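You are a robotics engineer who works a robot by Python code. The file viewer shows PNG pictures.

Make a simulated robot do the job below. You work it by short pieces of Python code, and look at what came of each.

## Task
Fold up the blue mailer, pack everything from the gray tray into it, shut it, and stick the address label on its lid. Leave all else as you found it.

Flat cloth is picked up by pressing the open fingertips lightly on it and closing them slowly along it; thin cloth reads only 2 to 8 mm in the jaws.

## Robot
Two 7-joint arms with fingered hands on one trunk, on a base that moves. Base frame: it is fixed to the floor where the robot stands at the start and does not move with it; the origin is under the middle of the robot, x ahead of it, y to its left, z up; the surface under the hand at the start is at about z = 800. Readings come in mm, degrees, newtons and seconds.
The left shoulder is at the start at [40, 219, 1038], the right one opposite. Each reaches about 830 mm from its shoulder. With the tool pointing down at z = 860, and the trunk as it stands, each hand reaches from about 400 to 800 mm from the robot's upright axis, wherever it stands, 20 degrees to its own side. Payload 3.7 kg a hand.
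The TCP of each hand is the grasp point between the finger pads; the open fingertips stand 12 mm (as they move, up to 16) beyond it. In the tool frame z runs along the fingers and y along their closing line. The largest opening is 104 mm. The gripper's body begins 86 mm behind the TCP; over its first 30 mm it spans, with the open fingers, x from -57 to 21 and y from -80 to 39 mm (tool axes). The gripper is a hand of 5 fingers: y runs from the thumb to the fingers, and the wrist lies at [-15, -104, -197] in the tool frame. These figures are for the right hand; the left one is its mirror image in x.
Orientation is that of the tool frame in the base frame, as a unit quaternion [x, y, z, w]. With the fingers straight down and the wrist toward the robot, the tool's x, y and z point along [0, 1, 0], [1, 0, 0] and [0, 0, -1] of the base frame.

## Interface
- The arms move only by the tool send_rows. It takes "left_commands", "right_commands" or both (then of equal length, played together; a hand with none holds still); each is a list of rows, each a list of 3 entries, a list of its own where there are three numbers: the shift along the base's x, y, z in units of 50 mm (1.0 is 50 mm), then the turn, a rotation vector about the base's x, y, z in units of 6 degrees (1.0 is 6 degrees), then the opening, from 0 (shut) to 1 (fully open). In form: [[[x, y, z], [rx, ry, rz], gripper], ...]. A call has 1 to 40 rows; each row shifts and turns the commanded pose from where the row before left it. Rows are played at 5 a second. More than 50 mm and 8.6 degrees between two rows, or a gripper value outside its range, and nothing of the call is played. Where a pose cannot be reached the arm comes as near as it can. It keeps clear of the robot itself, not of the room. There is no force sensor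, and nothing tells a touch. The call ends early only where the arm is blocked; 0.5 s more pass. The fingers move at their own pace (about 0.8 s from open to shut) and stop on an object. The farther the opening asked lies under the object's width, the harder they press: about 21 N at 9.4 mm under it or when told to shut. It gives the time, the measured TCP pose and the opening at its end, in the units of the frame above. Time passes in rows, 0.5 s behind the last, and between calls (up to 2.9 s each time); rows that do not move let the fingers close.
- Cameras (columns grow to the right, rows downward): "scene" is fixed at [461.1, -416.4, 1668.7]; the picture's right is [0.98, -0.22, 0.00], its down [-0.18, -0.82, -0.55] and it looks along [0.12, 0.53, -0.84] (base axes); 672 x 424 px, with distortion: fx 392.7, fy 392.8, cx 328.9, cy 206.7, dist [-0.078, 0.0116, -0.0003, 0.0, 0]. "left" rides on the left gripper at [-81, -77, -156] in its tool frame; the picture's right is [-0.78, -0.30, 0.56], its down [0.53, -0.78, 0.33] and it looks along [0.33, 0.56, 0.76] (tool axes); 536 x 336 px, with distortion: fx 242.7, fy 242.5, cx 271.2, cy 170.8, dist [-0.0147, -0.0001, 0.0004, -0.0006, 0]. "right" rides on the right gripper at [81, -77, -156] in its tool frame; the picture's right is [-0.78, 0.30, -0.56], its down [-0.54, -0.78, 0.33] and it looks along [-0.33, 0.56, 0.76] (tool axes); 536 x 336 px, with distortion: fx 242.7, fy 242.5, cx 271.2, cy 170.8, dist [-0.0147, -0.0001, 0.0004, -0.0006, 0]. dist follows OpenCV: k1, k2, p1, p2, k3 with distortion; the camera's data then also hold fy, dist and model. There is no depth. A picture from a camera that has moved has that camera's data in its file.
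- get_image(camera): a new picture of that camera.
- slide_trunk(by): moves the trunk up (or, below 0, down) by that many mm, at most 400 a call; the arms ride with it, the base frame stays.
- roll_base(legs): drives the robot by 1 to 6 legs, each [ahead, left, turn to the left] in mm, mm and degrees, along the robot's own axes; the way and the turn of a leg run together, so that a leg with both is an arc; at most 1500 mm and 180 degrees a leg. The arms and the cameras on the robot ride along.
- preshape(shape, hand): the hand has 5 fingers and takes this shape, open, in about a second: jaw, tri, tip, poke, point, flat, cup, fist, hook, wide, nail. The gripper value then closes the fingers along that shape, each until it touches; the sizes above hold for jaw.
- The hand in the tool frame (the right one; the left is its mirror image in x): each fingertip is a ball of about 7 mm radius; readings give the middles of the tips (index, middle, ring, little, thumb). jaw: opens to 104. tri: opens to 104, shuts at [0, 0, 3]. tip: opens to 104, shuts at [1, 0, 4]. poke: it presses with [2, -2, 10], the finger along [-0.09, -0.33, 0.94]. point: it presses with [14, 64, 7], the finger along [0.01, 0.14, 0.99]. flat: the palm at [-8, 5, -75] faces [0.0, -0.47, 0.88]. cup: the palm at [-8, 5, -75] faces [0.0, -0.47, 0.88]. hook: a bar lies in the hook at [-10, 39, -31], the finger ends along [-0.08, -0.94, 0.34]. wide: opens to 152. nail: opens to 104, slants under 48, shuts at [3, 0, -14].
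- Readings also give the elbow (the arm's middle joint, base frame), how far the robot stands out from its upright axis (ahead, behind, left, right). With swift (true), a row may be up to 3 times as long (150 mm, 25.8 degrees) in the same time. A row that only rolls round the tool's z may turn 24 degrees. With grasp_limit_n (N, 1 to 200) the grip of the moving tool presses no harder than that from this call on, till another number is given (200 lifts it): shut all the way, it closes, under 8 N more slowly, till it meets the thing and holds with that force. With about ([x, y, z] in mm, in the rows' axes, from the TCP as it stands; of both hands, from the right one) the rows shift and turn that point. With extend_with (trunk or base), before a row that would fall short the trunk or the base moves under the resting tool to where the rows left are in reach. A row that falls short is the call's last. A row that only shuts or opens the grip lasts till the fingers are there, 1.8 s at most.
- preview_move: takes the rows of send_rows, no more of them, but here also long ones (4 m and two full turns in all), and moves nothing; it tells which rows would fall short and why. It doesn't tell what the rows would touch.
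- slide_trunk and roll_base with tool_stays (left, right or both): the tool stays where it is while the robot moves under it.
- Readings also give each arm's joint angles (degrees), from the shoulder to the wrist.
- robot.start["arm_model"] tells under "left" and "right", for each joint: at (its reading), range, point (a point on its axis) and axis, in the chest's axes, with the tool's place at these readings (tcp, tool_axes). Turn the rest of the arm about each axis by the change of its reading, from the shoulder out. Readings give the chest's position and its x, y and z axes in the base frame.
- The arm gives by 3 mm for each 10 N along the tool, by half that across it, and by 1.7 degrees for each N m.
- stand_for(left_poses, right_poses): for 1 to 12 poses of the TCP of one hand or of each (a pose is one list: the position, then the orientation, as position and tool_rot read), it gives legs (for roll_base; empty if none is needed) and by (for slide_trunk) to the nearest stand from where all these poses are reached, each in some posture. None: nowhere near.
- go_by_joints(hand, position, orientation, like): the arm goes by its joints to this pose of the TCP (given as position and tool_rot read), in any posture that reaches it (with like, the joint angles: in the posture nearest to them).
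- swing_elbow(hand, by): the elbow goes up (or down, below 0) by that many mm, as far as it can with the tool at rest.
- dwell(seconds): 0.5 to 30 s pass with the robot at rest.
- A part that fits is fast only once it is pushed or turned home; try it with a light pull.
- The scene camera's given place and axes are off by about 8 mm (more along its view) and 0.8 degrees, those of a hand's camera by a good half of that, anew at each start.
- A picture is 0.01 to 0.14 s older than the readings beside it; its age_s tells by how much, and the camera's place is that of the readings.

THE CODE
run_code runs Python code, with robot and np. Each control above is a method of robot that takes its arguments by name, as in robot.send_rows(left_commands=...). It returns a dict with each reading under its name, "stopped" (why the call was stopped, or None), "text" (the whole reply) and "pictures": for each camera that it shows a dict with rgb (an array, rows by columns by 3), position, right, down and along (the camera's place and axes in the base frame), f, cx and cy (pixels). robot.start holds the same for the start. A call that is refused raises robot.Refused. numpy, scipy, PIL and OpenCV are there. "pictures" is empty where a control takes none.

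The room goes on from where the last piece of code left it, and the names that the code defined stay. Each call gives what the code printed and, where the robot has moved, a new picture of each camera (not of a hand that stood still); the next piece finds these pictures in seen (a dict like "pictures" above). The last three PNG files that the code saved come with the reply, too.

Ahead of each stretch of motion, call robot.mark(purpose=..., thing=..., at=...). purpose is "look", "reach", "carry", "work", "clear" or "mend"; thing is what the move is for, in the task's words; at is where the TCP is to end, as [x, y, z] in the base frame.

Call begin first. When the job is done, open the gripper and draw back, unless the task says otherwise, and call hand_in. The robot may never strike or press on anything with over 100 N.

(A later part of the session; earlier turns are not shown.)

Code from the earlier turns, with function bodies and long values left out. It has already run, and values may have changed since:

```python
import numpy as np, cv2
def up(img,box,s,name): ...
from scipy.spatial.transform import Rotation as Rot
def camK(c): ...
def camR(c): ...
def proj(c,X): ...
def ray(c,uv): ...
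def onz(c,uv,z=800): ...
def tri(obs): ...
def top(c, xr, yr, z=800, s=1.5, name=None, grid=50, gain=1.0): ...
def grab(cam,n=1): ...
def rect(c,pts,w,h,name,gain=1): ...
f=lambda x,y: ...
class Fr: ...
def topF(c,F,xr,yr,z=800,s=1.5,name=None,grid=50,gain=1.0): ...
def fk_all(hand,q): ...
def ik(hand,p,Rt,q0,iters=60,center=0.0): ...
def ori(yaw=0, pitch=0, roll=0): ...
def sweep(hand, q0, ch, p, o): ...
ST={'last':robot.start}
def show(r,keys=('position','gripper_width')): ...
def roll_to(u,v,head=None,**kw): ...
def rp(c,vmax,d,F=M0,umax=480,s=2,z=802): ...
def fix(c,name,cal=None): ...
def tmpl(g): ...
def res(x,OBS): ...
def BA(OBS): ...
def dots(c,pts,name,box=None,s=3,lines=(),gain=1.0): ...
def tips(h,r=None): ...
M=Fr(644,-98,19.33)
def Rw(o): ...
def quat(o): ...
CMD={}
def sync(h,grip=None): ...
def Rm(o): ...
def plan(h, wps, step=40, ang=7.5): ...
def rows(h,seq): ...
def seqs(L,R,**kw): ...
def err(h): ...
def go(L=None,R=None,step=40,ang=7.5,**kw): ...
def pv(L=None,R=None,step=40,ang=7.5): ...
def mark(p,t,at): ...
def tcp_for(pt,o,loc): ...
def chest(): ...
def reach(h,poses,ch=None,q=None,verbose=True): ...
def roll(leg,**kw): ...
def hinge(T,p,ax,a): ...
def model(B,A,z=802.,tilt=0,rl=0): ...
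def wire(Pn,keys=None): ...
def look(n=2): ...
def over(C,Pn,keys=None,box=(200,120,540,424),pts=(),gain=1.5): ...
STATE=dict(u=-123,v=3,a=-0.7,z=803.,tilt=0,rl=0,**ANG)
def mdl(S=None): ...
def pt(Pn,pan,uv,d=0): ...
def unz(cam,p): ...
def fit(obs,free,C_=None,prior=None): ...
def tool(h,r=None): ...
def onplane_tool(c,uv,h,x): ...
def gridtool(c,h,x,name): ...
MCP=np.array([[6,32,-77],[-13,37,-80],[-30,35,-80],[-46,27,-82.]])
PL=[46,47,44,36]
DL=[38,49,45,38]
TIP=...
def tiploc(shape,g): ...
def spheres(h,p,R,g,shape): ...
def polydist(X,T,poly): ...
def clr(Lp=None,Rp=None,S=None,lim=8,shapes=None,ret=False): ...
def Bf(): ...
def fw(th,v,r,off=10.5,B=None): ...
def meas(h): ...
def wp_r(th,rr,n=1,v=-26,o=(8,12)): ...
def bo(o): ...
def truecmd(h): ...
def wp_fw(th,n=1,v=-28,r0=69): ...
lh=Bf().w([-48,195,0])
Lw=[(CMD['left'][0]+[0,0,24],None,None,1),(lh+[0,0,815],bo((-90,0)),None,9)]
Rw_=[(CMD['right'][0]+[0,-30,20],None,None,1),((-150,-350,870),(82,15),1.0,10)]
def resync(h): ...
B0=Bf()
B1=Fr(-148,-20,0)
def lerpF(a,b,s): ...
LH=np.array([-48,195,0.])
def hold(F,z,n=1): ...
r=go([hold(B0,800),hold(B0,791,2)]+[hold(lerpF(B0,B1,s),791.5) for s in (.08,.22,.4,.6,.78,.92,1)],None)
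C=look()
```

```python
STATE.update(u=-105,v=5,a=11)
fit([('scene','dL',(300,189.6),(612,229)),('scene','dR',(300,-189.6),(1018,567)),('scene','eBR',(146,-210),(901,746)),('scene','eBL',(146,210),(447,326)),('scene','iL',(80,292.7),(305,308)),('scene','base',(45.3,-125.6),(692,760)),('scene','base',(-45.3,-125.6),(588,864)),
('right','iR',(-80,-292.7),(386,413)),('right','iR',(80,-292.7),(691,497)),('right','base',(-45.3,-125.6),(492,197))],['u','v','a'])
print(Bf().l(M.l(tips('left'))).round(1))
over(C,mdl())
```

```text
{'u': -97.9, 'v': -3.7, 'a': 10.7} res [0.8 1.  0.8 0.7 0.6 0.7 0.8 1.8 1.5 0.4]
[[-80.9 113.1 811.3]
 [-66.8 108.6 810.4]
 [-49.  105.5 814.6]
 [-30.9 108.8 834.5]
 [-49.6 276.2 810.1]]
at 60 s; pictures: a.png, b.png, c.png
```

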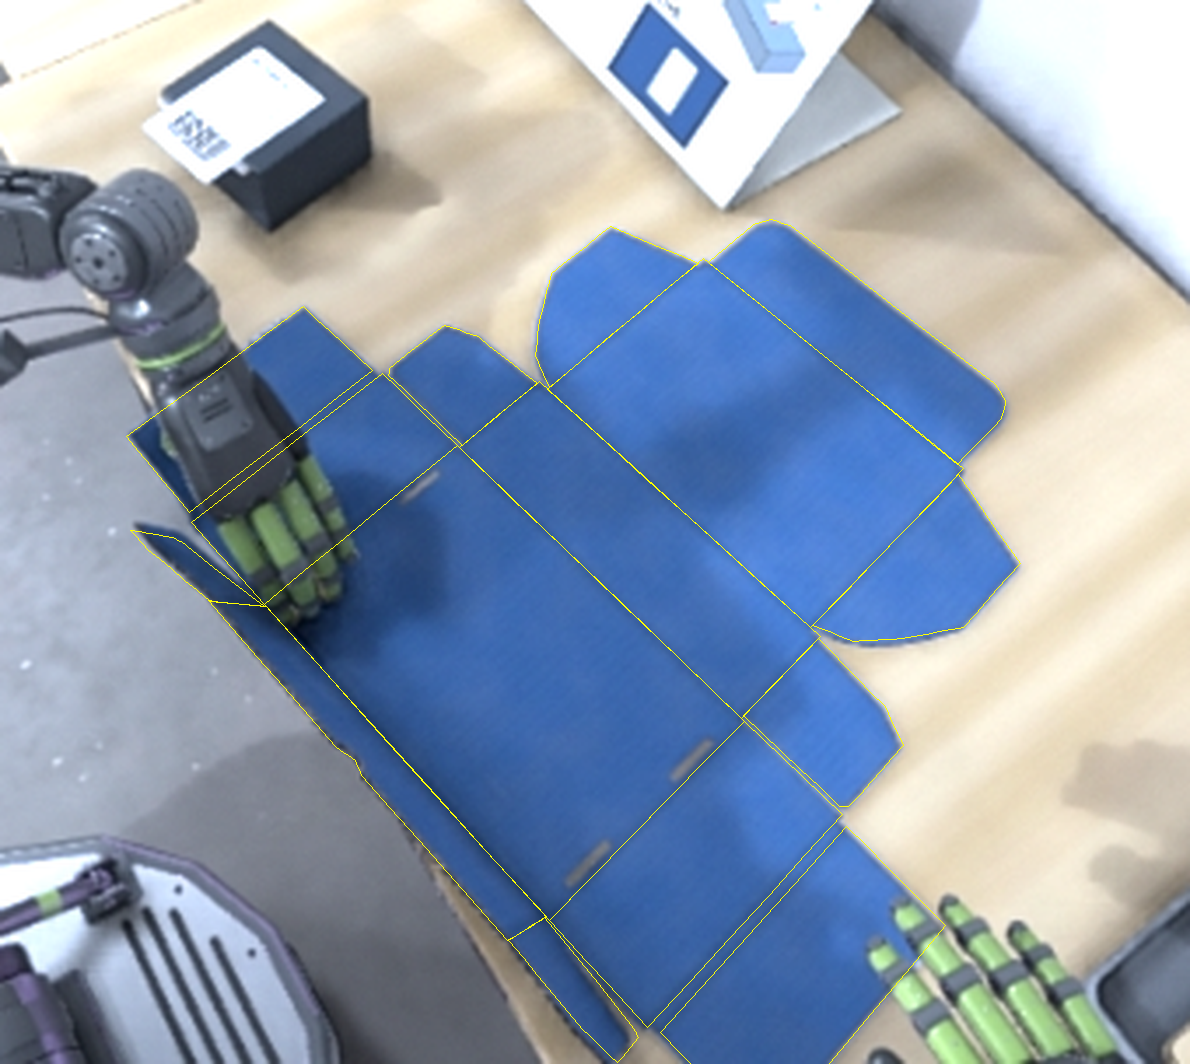

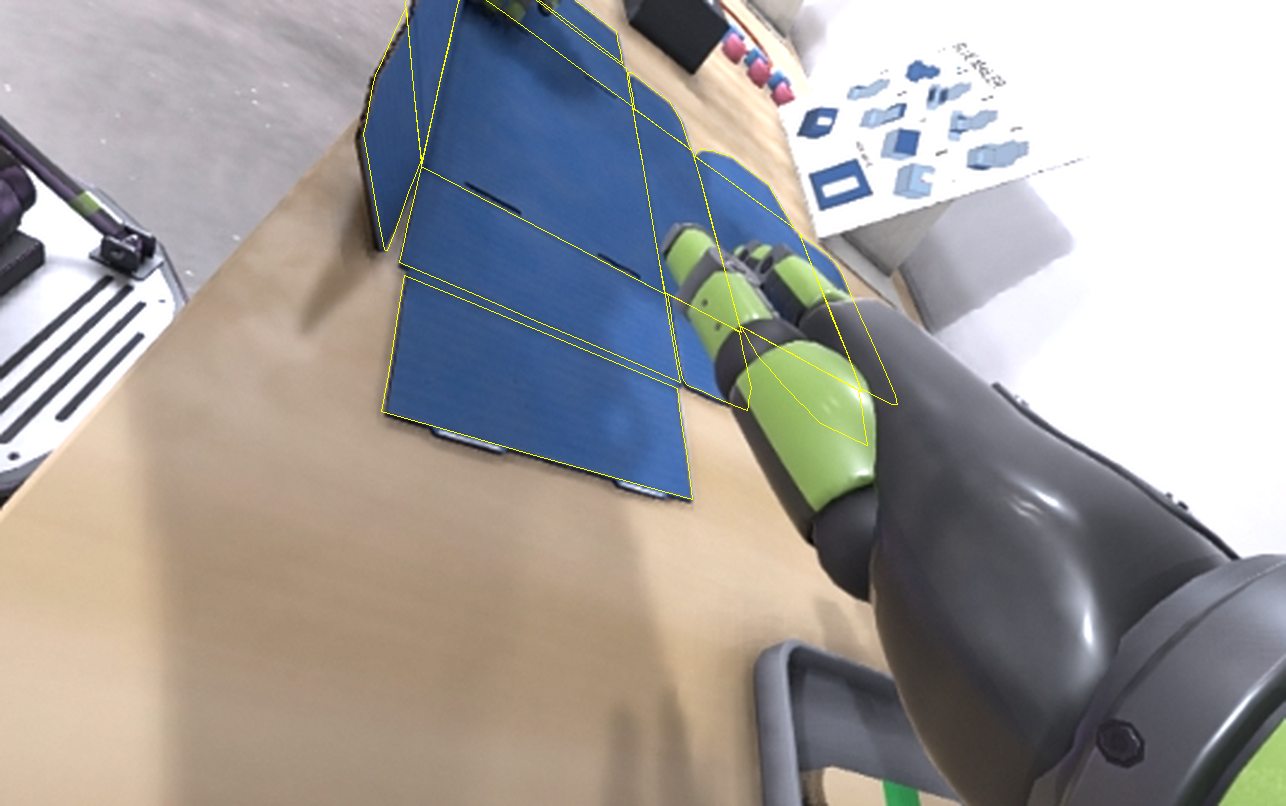

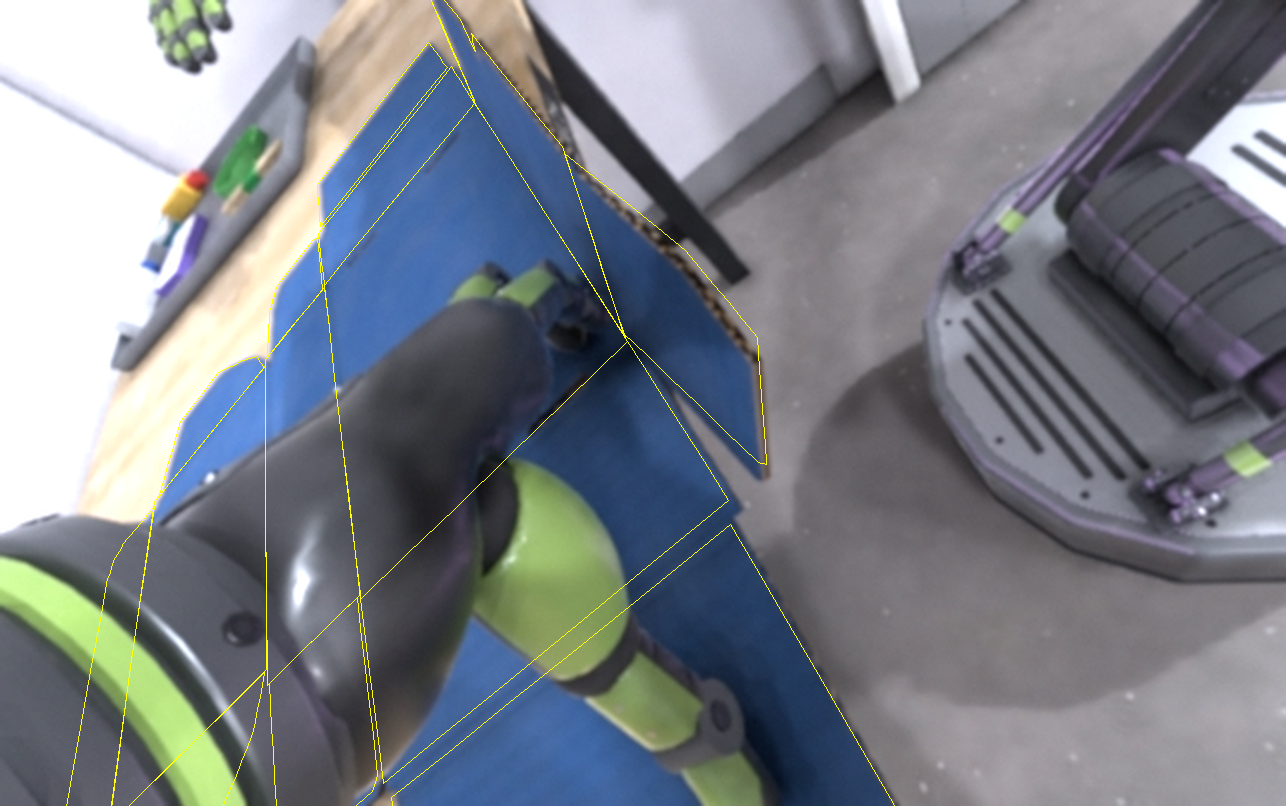

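```python
B0=Bf();B1=Fr(-149,-20,0)
LH=B0.l(CMD['left'][0])*[1,1,0]; ly=-90-B0.a; print(LH,ly)
def hold(F,z,n=1): return (F.w(LH)+[0,0,z],(F.a+ly,0),None,n)
mark('carry','blue mailer blank, square and to the table edge',hold(B1,793)[0])
Lw=[hold(lerpF(B0,B1,s),792.5+s) for s in (.08,.22,.4,.6,.78,.92,1)]
pv(Lw,None)
r=go(Lw,None)
print(r['left_fingertips'])
C=look();STATE.update(u=-149,v=-20,a=0);over(C,mdl())
```

```text
[-63.21989138 193.84036839   0.        ] -100.69559771636835
7 every row is in reach
left fingertips at the last pose, as now bent (base frame): [[394.0, -86.0, 808.0], [409.0, -86.0, 807.0], [427.0, -83.0, 811.0], [444.0, -74.0, 831.0], [372.0, 78.0, 808.0]]
t 61.7 stopped None base [118.8, -289.9, 19.2] chest [120.1, -290.2, 1038.6]
  left M [-211.9  173.   795.1] w 151.9 wide q [49, 61, -49, 118, 104, -77, -51]
  right M [ -42.4 -347.5  868.3] w 95.8 flat q [78, 59, -70, 62, 131, -86, -80]
  err left [ 0.3 -0.9  1.6] [-0.8  0.2  0.7] tips [[-233.8, 93.1, 809.7], [-215.4, 90.0, 809.5], [-197.1, 255.7, 809.4]]
[[-7.7, 82.7, -13.4], [11.0, 82.5, -13.3], [28.1, 83.9, -17.3], [45.4, 77.9, -37.3], [0.1, -83.8, -15.5]]
at 62 s; pictures: scene, left, a.png, b.png, c.png
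```

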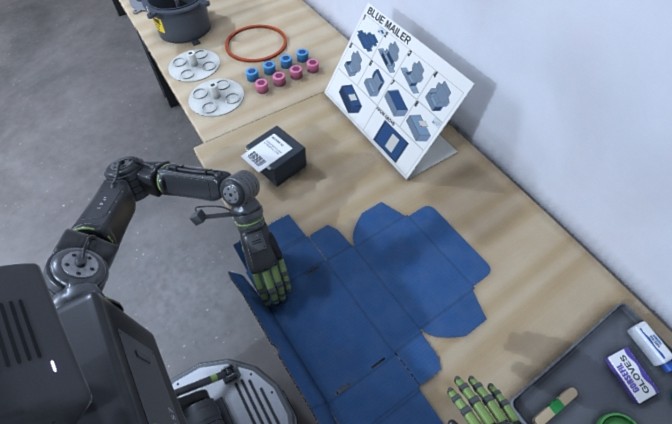

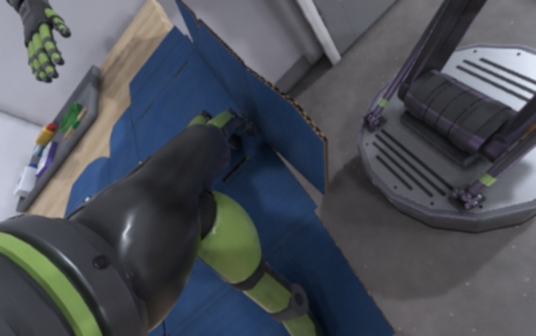

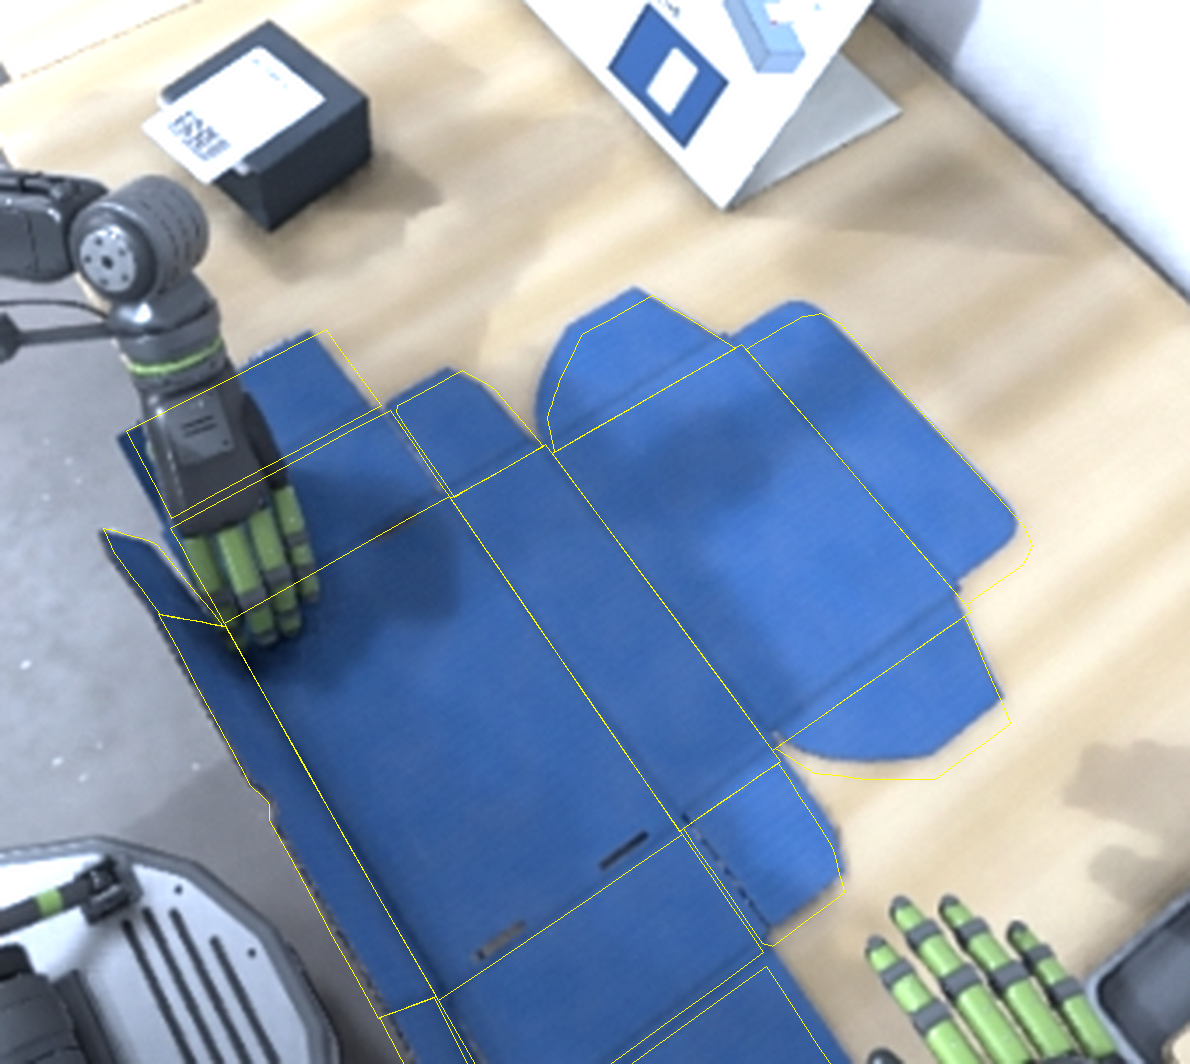

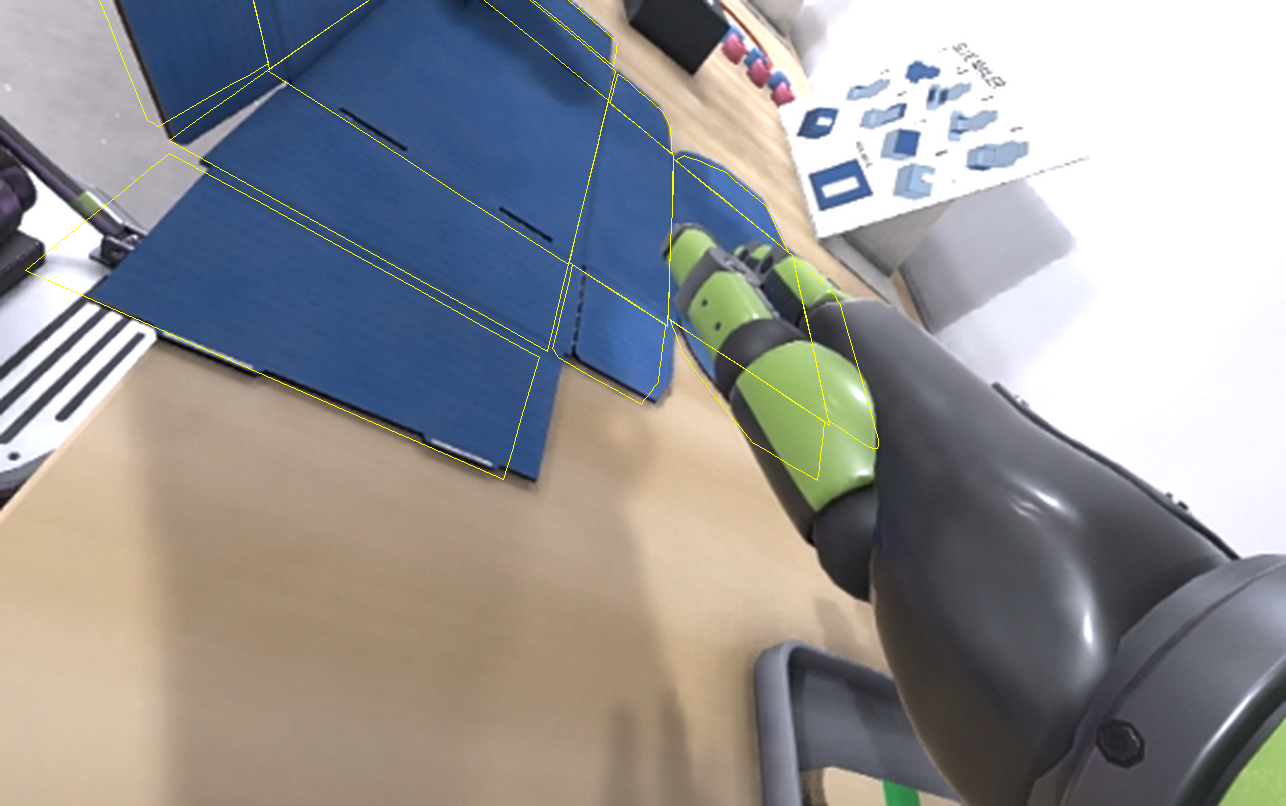

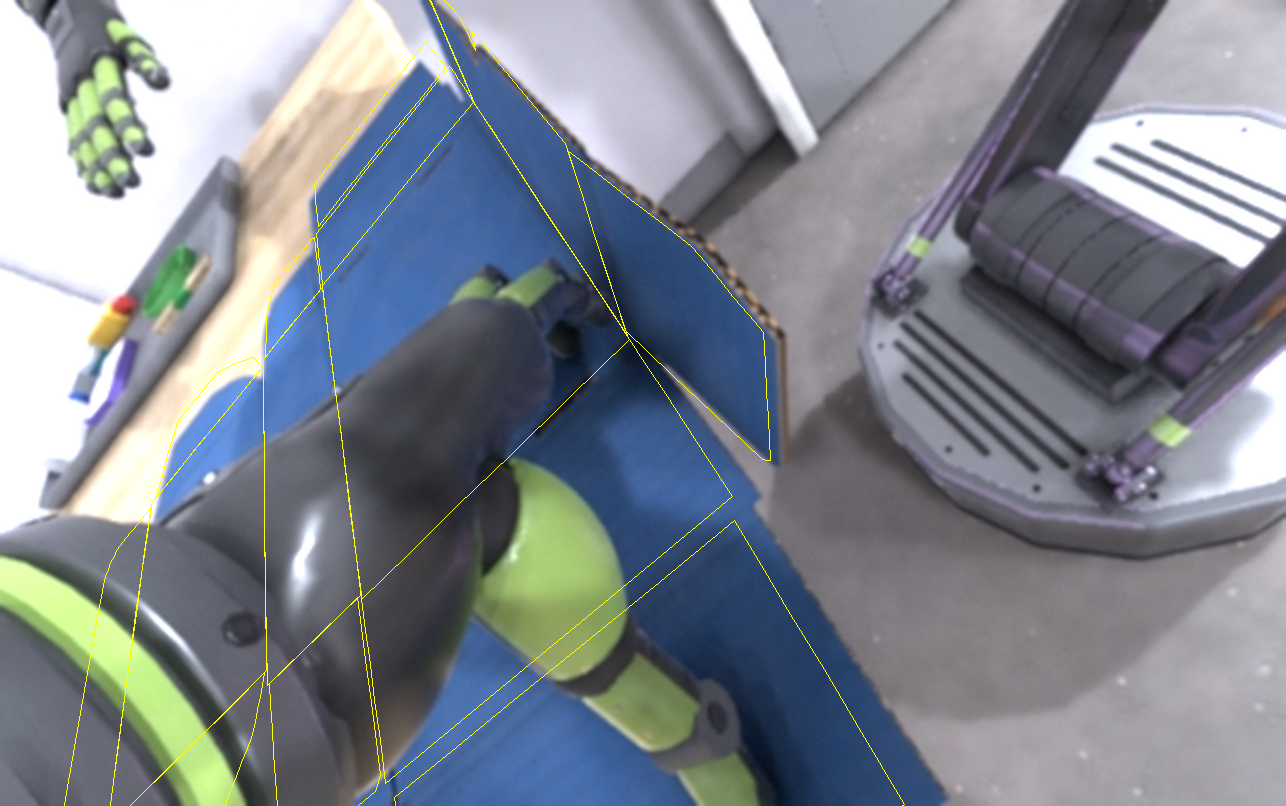

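```python
import inspect
_old=spheres
def spheres(h,p,R,g,shape):
    t=tiploc(shape,g);S=[];N=[]
    def seg(a,b,ra,rb,n):
        k=max(2,int(np.linalg.norm(np.array(b,float)-a)/7)+1)
        for s in np.linspace(0,1,k): S.append([*(np.array(a)*(1-s)+np.array(b)*s),ra*(1-s)+rb*s]);N.append(n)
    def knee(a,b,l1,l2,sg):
        d=b-a;L=np.linalg.norm(d);l2=min(l2,max(L-5,l1-L+15,28)) if L<55 else l2;x=min((L*L+l1*l1-l2*l2)/(2*L),l1);y=np.sqrt(max(l1*l1-x*x,0));e=d/L;n=np.array([0,e[2],-e[1]])*sg;return a+e*x+n*y
    for i,n in enumerate(('index','middle','ring','little')):
        k=knee(MCP[i],t[i],PL[i],DL[i],1);seg(MCP[i],k,9,9,n+'P');seg(k,t[i],9,7.5,n)
    if shape=='flat':
        tm=np.array([33,4,-66.]);seg([12,-30,-88],tm,18,13,'thenar');seg(tm,t[4],11,8,'thumb')
    else:
        tm=np.array([0,np.interp(t[4,1],[-83,-60,-8],[-44,-44,-26]) if shape in('jaw','wide','tri','tip') else -46,-48.])
        seg([0,-25,-85],tm,19,14,'thenar');k=knee(tm,t[4],30,22,-1);seg(tm,k,11,9,'thumbP');seg(k,t[4],9,7.5,'thumb')
    for x in (5,-15,-38): seg([x,24,-82],[x*0.6-6,-45,-122],16,20,'palm')
    seg([-15,-65,-143],[-15,-104,-197],40,46,'wrist');seg([81,-77,-156],[81,-77,-157],24,24,'cam');seg([25,-80,-160],[81,-77,-156],9,9,'cam')
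    S=np.array(S)
    if h=='left': S[:,0]*=-1
    S[:,:3]=S[:,:3]@Rm(R).T+p; return S,np.array(N)
STATE.update(u=-148.5,v=-16,a=1.5)
def rot_about(P_,c,Rr): return (np.array(c)+Rr@(P_[0]-np.array(c)),Rr@Rm(P_[1]),P_[2])
Lflat=tuple(CMD['left'])
def ltilt(t,dz): 
    p,R,g=rot_about(Lflat,[-202,0,800],Rot.from_euler('y',-t,degrees=True).as_matrix()); return (p+[0,0,dz],R,None,1)
FT=np.array([46.8,51.2,-44.2])
o=(85,22); pre=tcp_for([-40,-288,823],o,FT)
clr(None,(pre,o,1),lim=12)
Lw=[ltilt(t,-min(1,t/8)) for t in (2,5,8,11,14,16,17)]
Rw_=[(pre+[0,0,25],o,None,3),(pre,None,None,4)]
pv(Lw,Rw_)
mark('work','blue mailer blank, tipped at the table edge to free the back wall',Lw[-1][0])
r=go(Lw,Rw_)
print(r['left_fingertips'])
def tilted(t,u0=-148.5):
    c=np.array([-202,800.]);d=np.array([u0+202,3.]);a=np.radians(t);return c[0]+d[0]*np.cos(a)-d[1]*np.sin(a),c[1]+d[0]*np.sin(a)+d[1]*np.cos(a)
C=look();u_,z_=tilted(16);STATE.update(u=u_,z=z_,tilt=16,b=-9,lid=-4);over(C,mdl())
```

```text
LR 367 little/index | r:table 3 ring
7 every row is in reach
left fingertips at the last pose, as now bent (base frame): [[391.0, -88.0, 797.0], [408.0, -84.0, 801.0], [424.0, -84.0, 810.0], [434.0, -78.0, 835.0], [371.0, 78.0, 808.0]]
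right fingertips at the last pose, as now bent (base frame): [[723.0, -326.0, 822.0], [743.0, -310.0, 821.0], [767.0, -314.0, 822.0], [794.0, -333.0, 825.0], [707.0, -376.0, 828.0]]
t 63.5 stopped None base [118.8, -289.9, 19.2] chest [119.6, -290.0, 1038.6]
  left M [-209.3  172.9  793. ] w 151.6 wide q [43, 69, -47, 130, 93, -64, -54]
  right M [   2.8 -319.9  762.9] w 95.8 flat q [70, 40, -67, 30, 132, -91, -100]
  err left [ 0.6 -0.9  3.2] [-1.   0.2  0.4] tips [[-233.5, 91.8, 802.0], [-217.6, 88.0, 806.8], [-199.3, 255.6, 810.9]]
  err right [-1.1  3.   0.1] [-0.3  0.  -0.2] tips [[-1.9, -238.3, 821.7], [22.1, -229.5, 820.7], [-33.6, -280.1, 828.0]]
[[-6.1, 83.7, -14.4], [10.9, 84.5, -14.4], [28.1, 83.9, -17.3], [45.4, 77.9, -37.3], [0.1, -83.8, -15.5]]
at 63 s; pictures: scene, right, left, a.png, b.png, c.png
```

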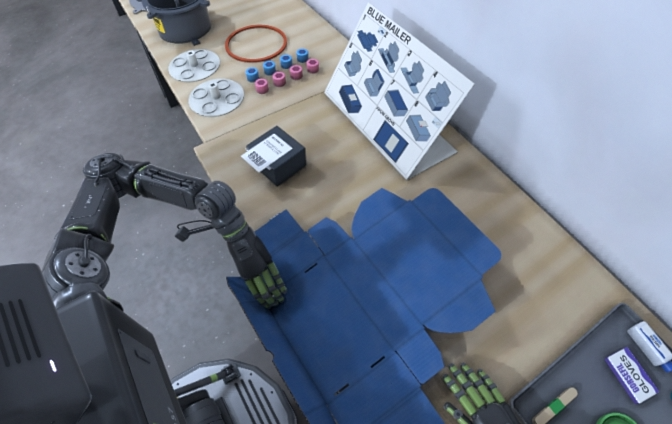

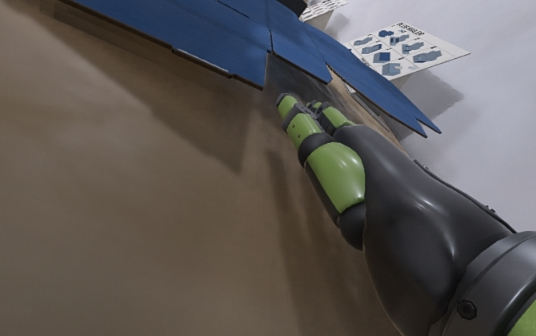

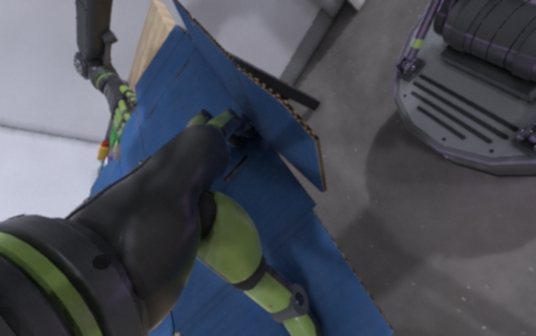

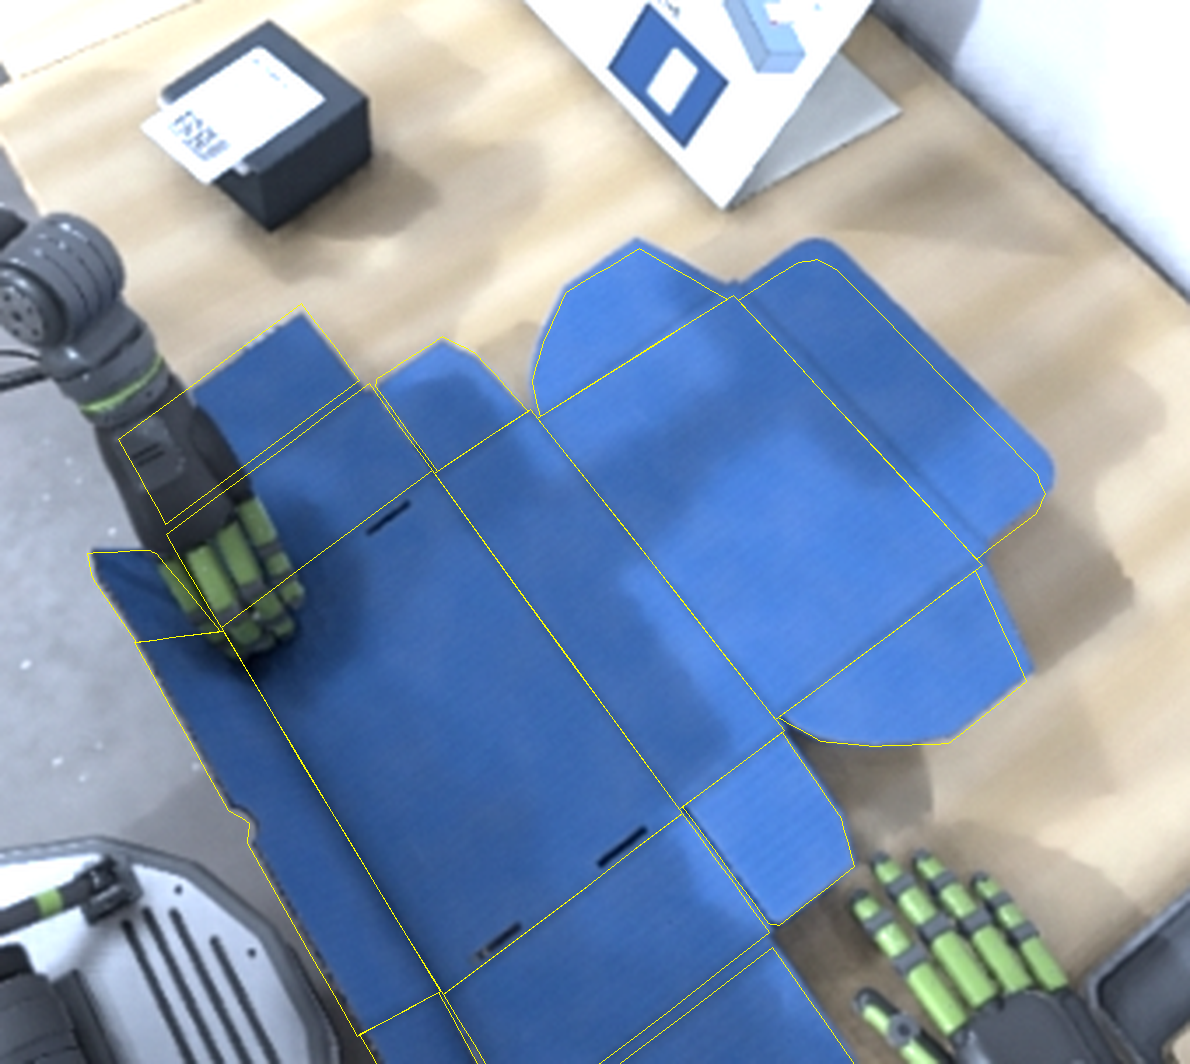

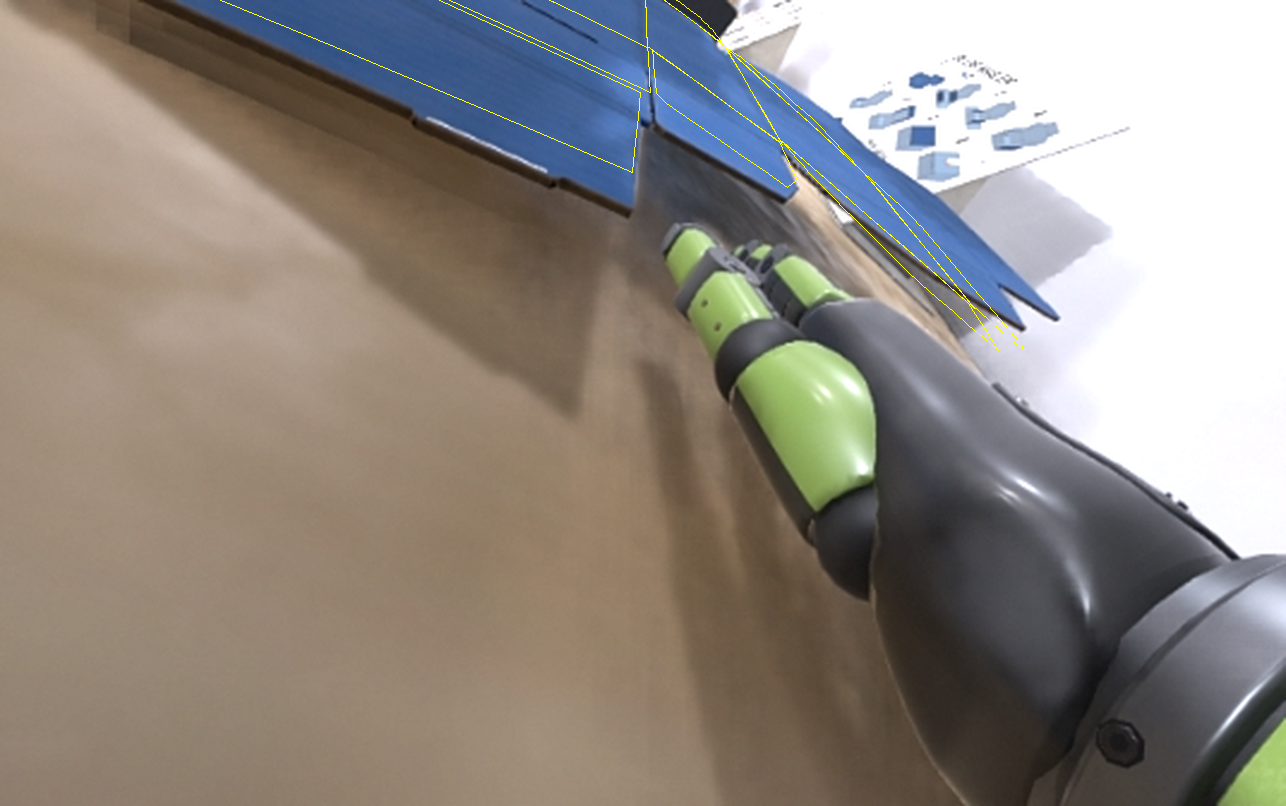

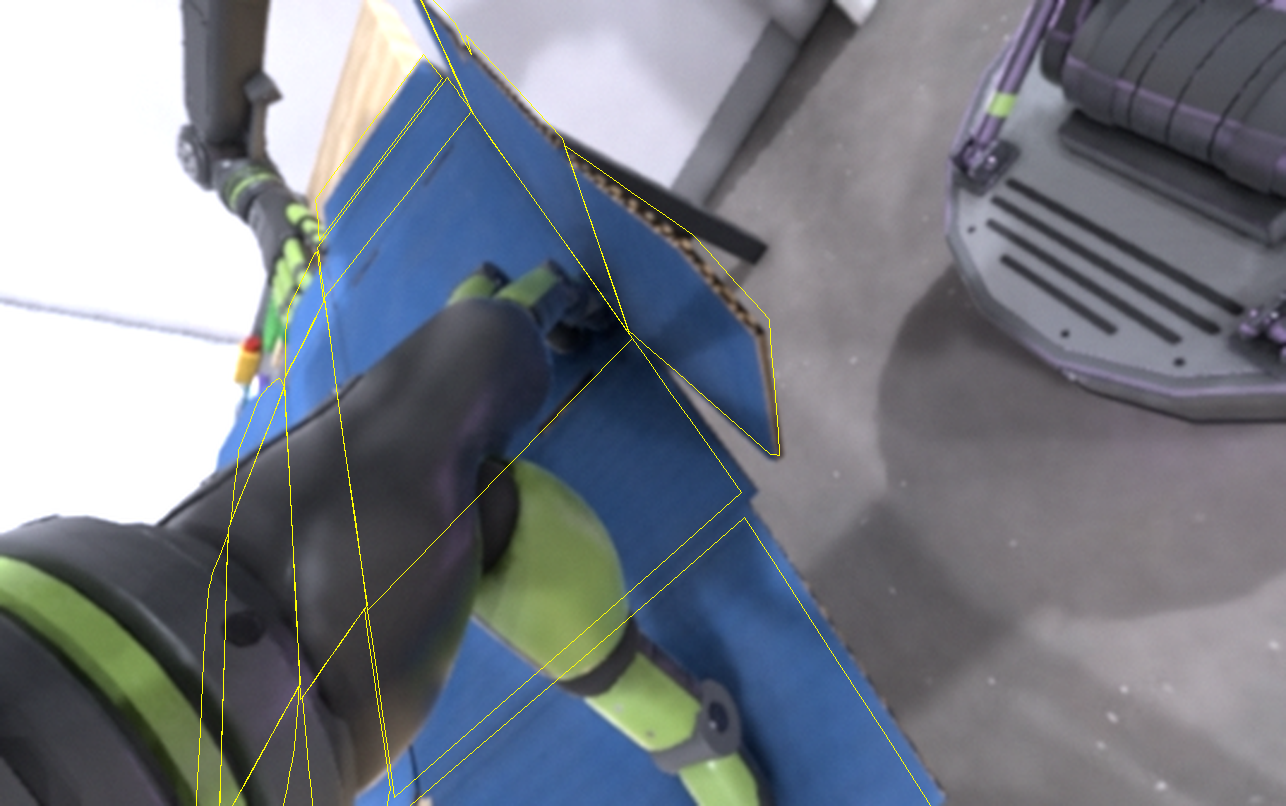

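```python
o=(85,22)
tgt=tcp_for([-16,-134,823],o,FT)
Rw_=[(tcp_for([-22,-250,822],o,FT),o,None,2),(tcp_for([-17,-200,822],o,FT),o,None,2),(tgt,o,None,4)]
pv(None,Rw_)
mark('reach','back wall of the blue mailer, from below',tgt)
r=go(None,Rw_)
print(err('left'))
C=look();over(C,mdl())
```

```text
8 every row is in reach
right fingertips at the last pose, as now bent (base frame): [[695.0, -173.0, 822.0], [715.0, -157.0, 821.0], [738.0, -161.0, 822.0], [766.0, -180.0, 825.0], [679.0, -223.0, 828.0]]
t 66.3 stopped None base [118.8, -289.9, 19.2] chest [119.2, -289.0, 1035.8]
  left M [-209.7  172.9  792.8] w 152.0 wide q [43, 69, -47, 130, 93, -64, -54]
  right M [  29.6 -166.7  763.8] w 95.8 flat q [70, 33, -71, 49, 131, -71, -86]
  err right [1.7 2.2 1. ] [-0.3  0.  -0.2] tips [[24.9, -85.2, 822.6], [48.9, -76.4, 821.6], [-6.8, -127.0, 828.9]]
(array([ 0.2, -1. ,  3. ]), array([-1.1,  0.2,  0.2]))
at 66 s; pictures: scene, right, a.png, b.png, c.png
```

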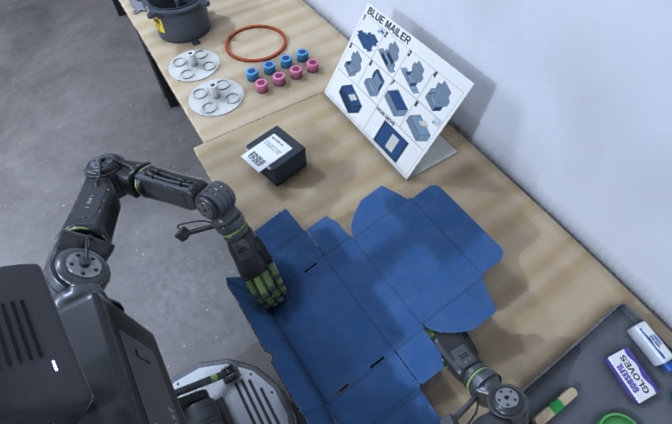

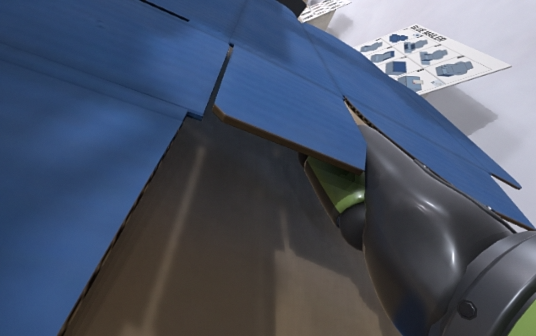

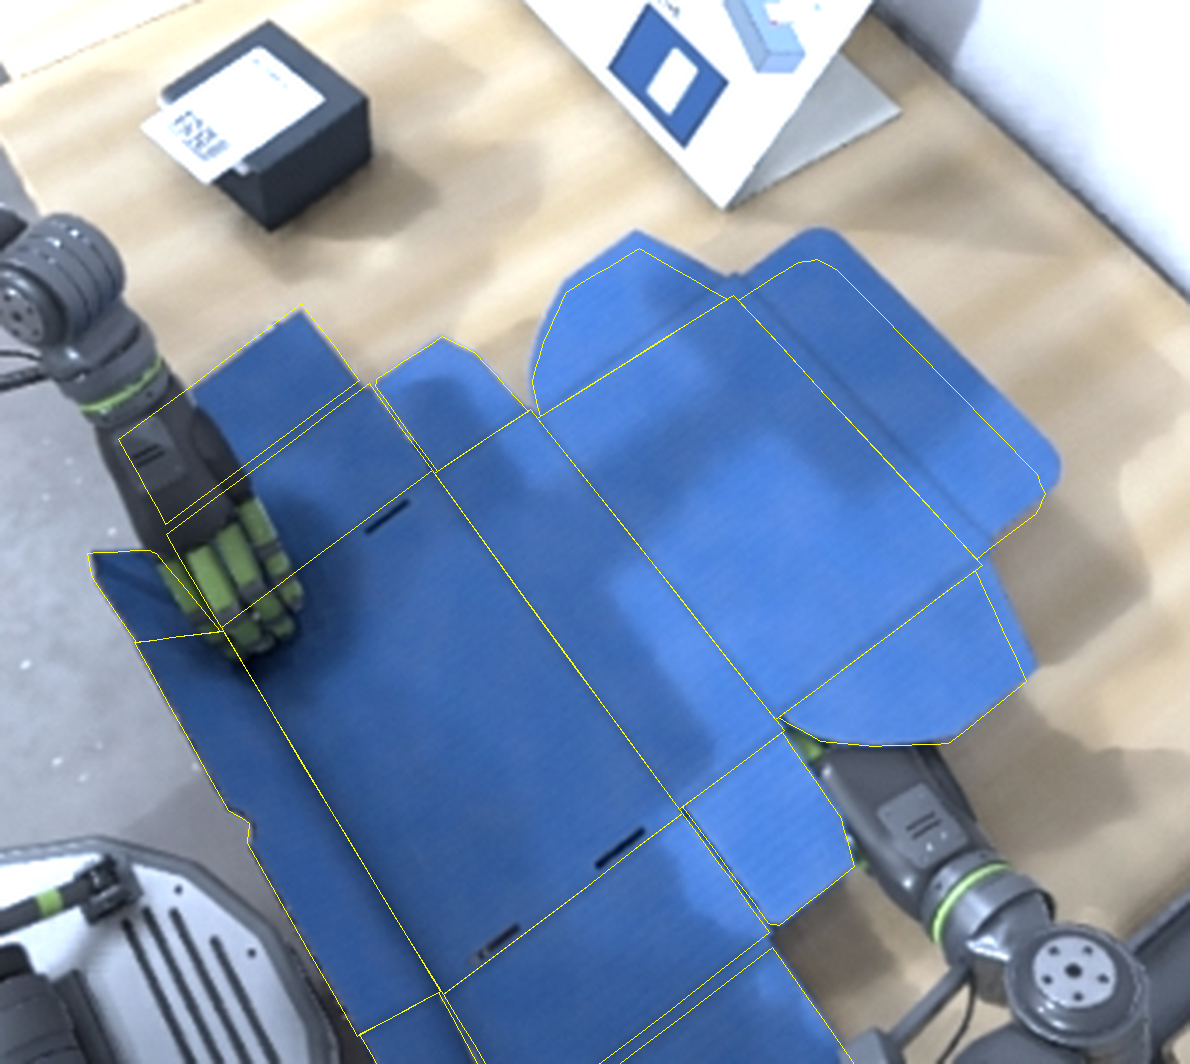

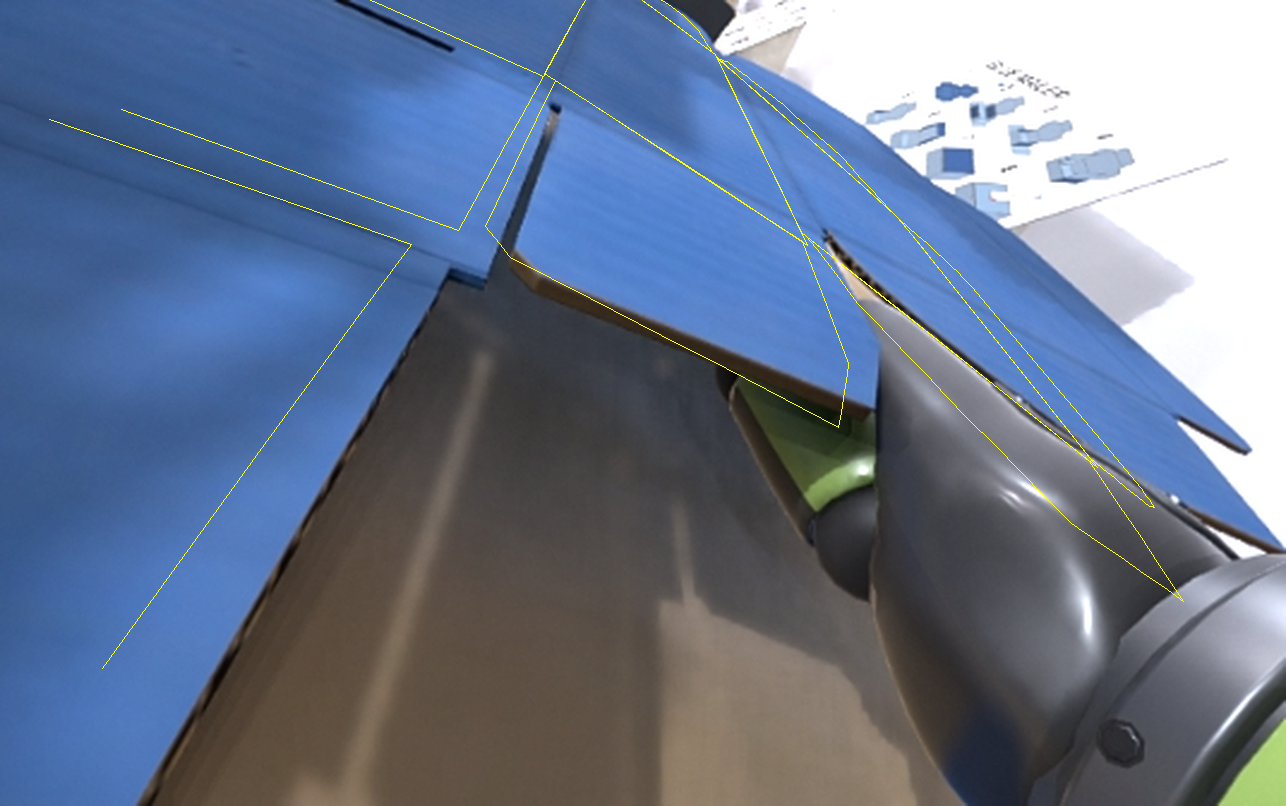

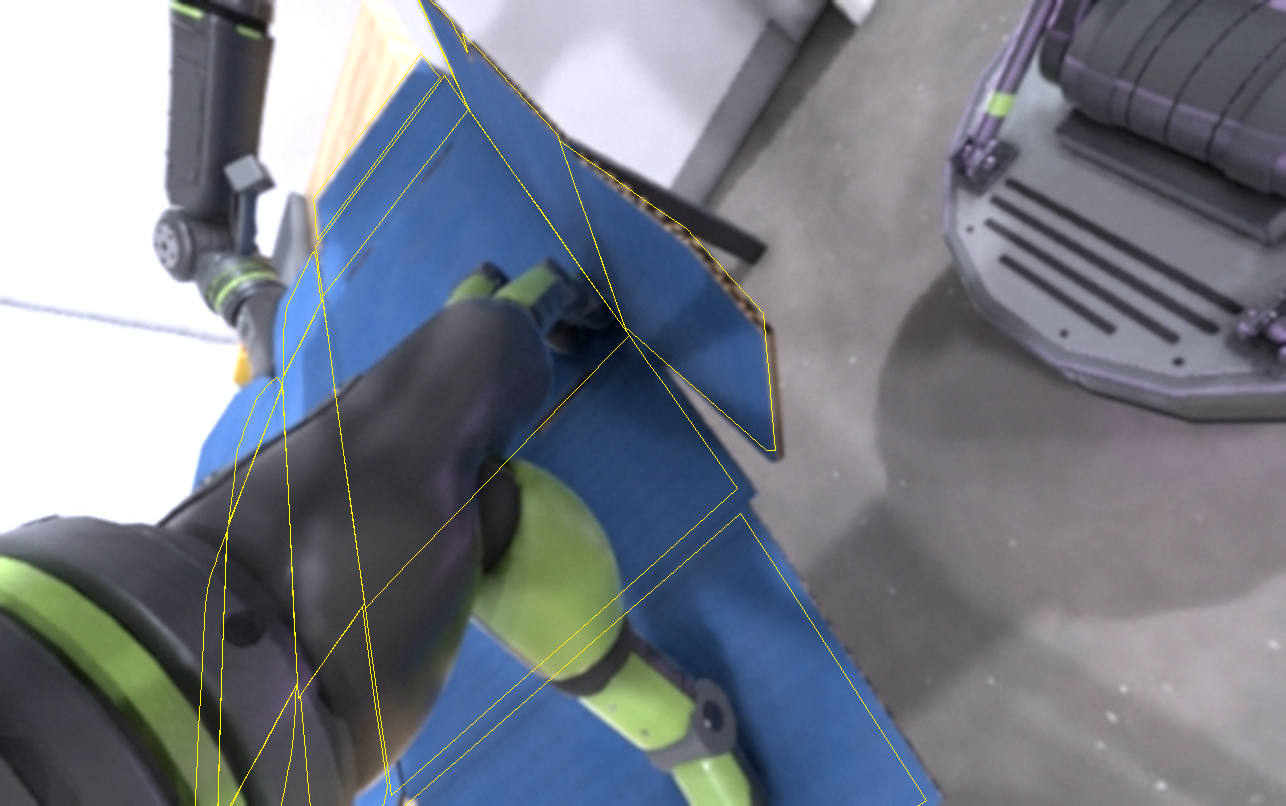

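```python
print(ST['last']['right_fingertips'])
TIP['flat']={k:ST['last']['right_fingertips'] for k in (0,1)}
FT=np.array(ST['last']['right_fingertips'][4]); FM=np.array(ST['last']['right_fingertips'][1])*[-1,1,1]
SF=dict(STATE,u=-148.5,z=803,tilt=0,b=0,lid=0)
def bw(th,v,r,off=10,S=None):
    S=S or SF; t=np.radians(th); return Fr(S['u'],S['v'],S['a']).w([85.5+r*np.cos(t)+off*np.sin(t),v,803+r*np.sin(t)-off*np.cos(t)])
def wp_b(th,n=1):
    o=(np.interp(th,[35,90,125],[85,97,104]),np.interp(th,[35,90,125],[22,18,10]))
    return (tcp_for(bw(th,-110,np.interp(th,[35,125],[62,55])),o,FT),o,None,n)
for yaw,pit in ((-60,-5),(-65,-12),(-72,-12)):
    o=(yaw,pit); lp=tcp_for(Fr(SF['u'],SF['v'],SF['a']).w([12,-50,810.5]),o,FM)
    print(o,lp.round(),(Fr(SF['u'],SF['v'],SF['a']).l(lp+(tiploc('flat',1)*[-1,1,1])@ori(*o).T)).round().tolist())
    clr((lp,o,1),wp_b(125)[:2]+(1,),dict(SF,b=125),shapes={'left':'flat'},lim=12)
    reach('left',[(lp,o)])
for th in (35,50,70,90,110): clr(None,wp_b(th)[:2]+(1,),dict(SF,b=th))
_=reach('right',[wp_b(t)[:2] for t in (35,50,70,90,110,125)])
```

```text
[[12.0, 96.8, -24.8], [-11.1, 106.6, -19.8], [-32.7, 96.6, -23.7], [-55.2, 75.3, -36.2], [39.8, 57.8, -47.1]]
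(-60, -5) [-199.   22.  800.] [[-13.0, -53.0, 816.0], [12.0, -50.0, 810.0], [26.0, -31.0, 815.0], [37.0, -3.0, 830.0], [-55.0, -34.0, 842.0]]
LR 52 ring/index | l:table 3 middle | l:base index6,middle-0,ring5 | l:b littleP5,little5 | l:lid littleP3,little3,palm11,wrist-24 | l:tuck wrist-27 | l:dL wrist-21 | r:b index6,thumb-1 | r:eBR thumb5
left [-199, 22, 800] (-60, -5) [59, 35, -63, 127, 62, -81, 22] ok 0 0 elb [-280, 376, 906] wr [-229, 105, 1006]
(-65, -12) [-191.   28.  813.] [[-13.0, -51.0, 817.0], [12.0, -50.0, 810.0], [28.0, -33.0, 816.0], [42.0, -7.0, 833.0], [-51.0, -32.0, 847.0]]
LR 48 ring/index | l:table 3 middle | l:base index7,middle-0,ring6 | l:b ringP11,ring11,littleP-2,little-2 | l:lid ringP9,ring10,littleP-6,little-6,palm-11,wrist-43 | l:tuck wrist-39 | l:dL wrist-20 | r:b index6,thumb-1 | r:eBR thumb5
left [-191, 28, 813] (-65, -12) [67, 32, -65, 120, 71, -86, 17] ok 0 0 elb [-259, 362, 934] wr [-203, 90, 1028]
(-72, -12) [-179.   34.  813.] [[-13.0, -48.0, 817.0], [12.0, -50.0, 810.0], [30.0, -35.0, 816.0], [47.0, -11.0, 833.0], [-49.0, -24.0, 847.0]]
LR 45 ring/index | l:table 3 middle | l:base index7,middle-0,ring6 | l:b ringP8,ring8,littleP-6,little-7 | l:lid ringP3,ring8,littleP-9,little-9,palm-20,wrist-39,cam10 | l:tuck wrist-21,cam11 | l:dL wrist-18 | r:b index6,thumb-1 | r:eBR thumb5
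left [-179, 34, 813] (-72, -12) [67, 32, -65, 117, 75, -84, 6] ok 0 0 elb [-259, 365, 936] wr [-184, 97, 1028]
LR 264 little/index | r:b thumb-1 | r:lid indexP5 | r:dR indexP0,middleP7,palm-7 | r:eBR thenar-5,thumb-2
LR 254 little/index | r:b thumb-1 | r:dR palm3 | r:eBR thenar-2,thumb-1
LR 238 little/index | r:b thumb-1 | r:eBR thenar1,thumb1
LR 221 little/index | r:b thumb-1 | r:eBR thenar6,thumb2
LR 205 little/index | r:b thumb-1 | r:eBR thumb4
right [33, -162, 765] (np.float64(85.0), np.float64(22.0)) [64, 28, -53, 46, 116, -77, -83] ok 0 0 elb [-259, -365, 921] wr [33, -333, 909]
right [25, -161, 779] (np.float64(88.27272727272727), np.float64(20.90909090909091)) [63, 27, -45, 47, 108, -84, -81] ok 0 0 elb [-257, -357, 916] wr [35, -329, 925]
right [11, -160, 792] (np.float64(92.63636363636364), np.float64(19.454545454545453)) [63, 26, -42, 50, 105, -89, -80] ok 0 0 elb [-257, -357, 916] wr [34, -323, 943]
right [-6, -159, 798] (np.float64(97.0), np.float64(18.0)) [62, 27, -42, 54, 104, -92, -79] ok 0 0 elb [-259, -361, 915] wr [29, -316, 953]
right [-22, -161, 800] (np.float64(101.0), np.float64(13.428571428571429)) [63, 29, -45, 59, 103, -93, -78] ok 0 0 elb [-261, -369, 919] wr [21, -303, 968]
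right [-33, -162, 797] (np.float64(104.0), np.float64(10.0)) [64, 30, -48, 62, 103, -94, -77] ok 0 0 elb [-262, -374, 924] wr [15, -291, 973]
at 66 s; pictures: none, as the robot has not moved
```

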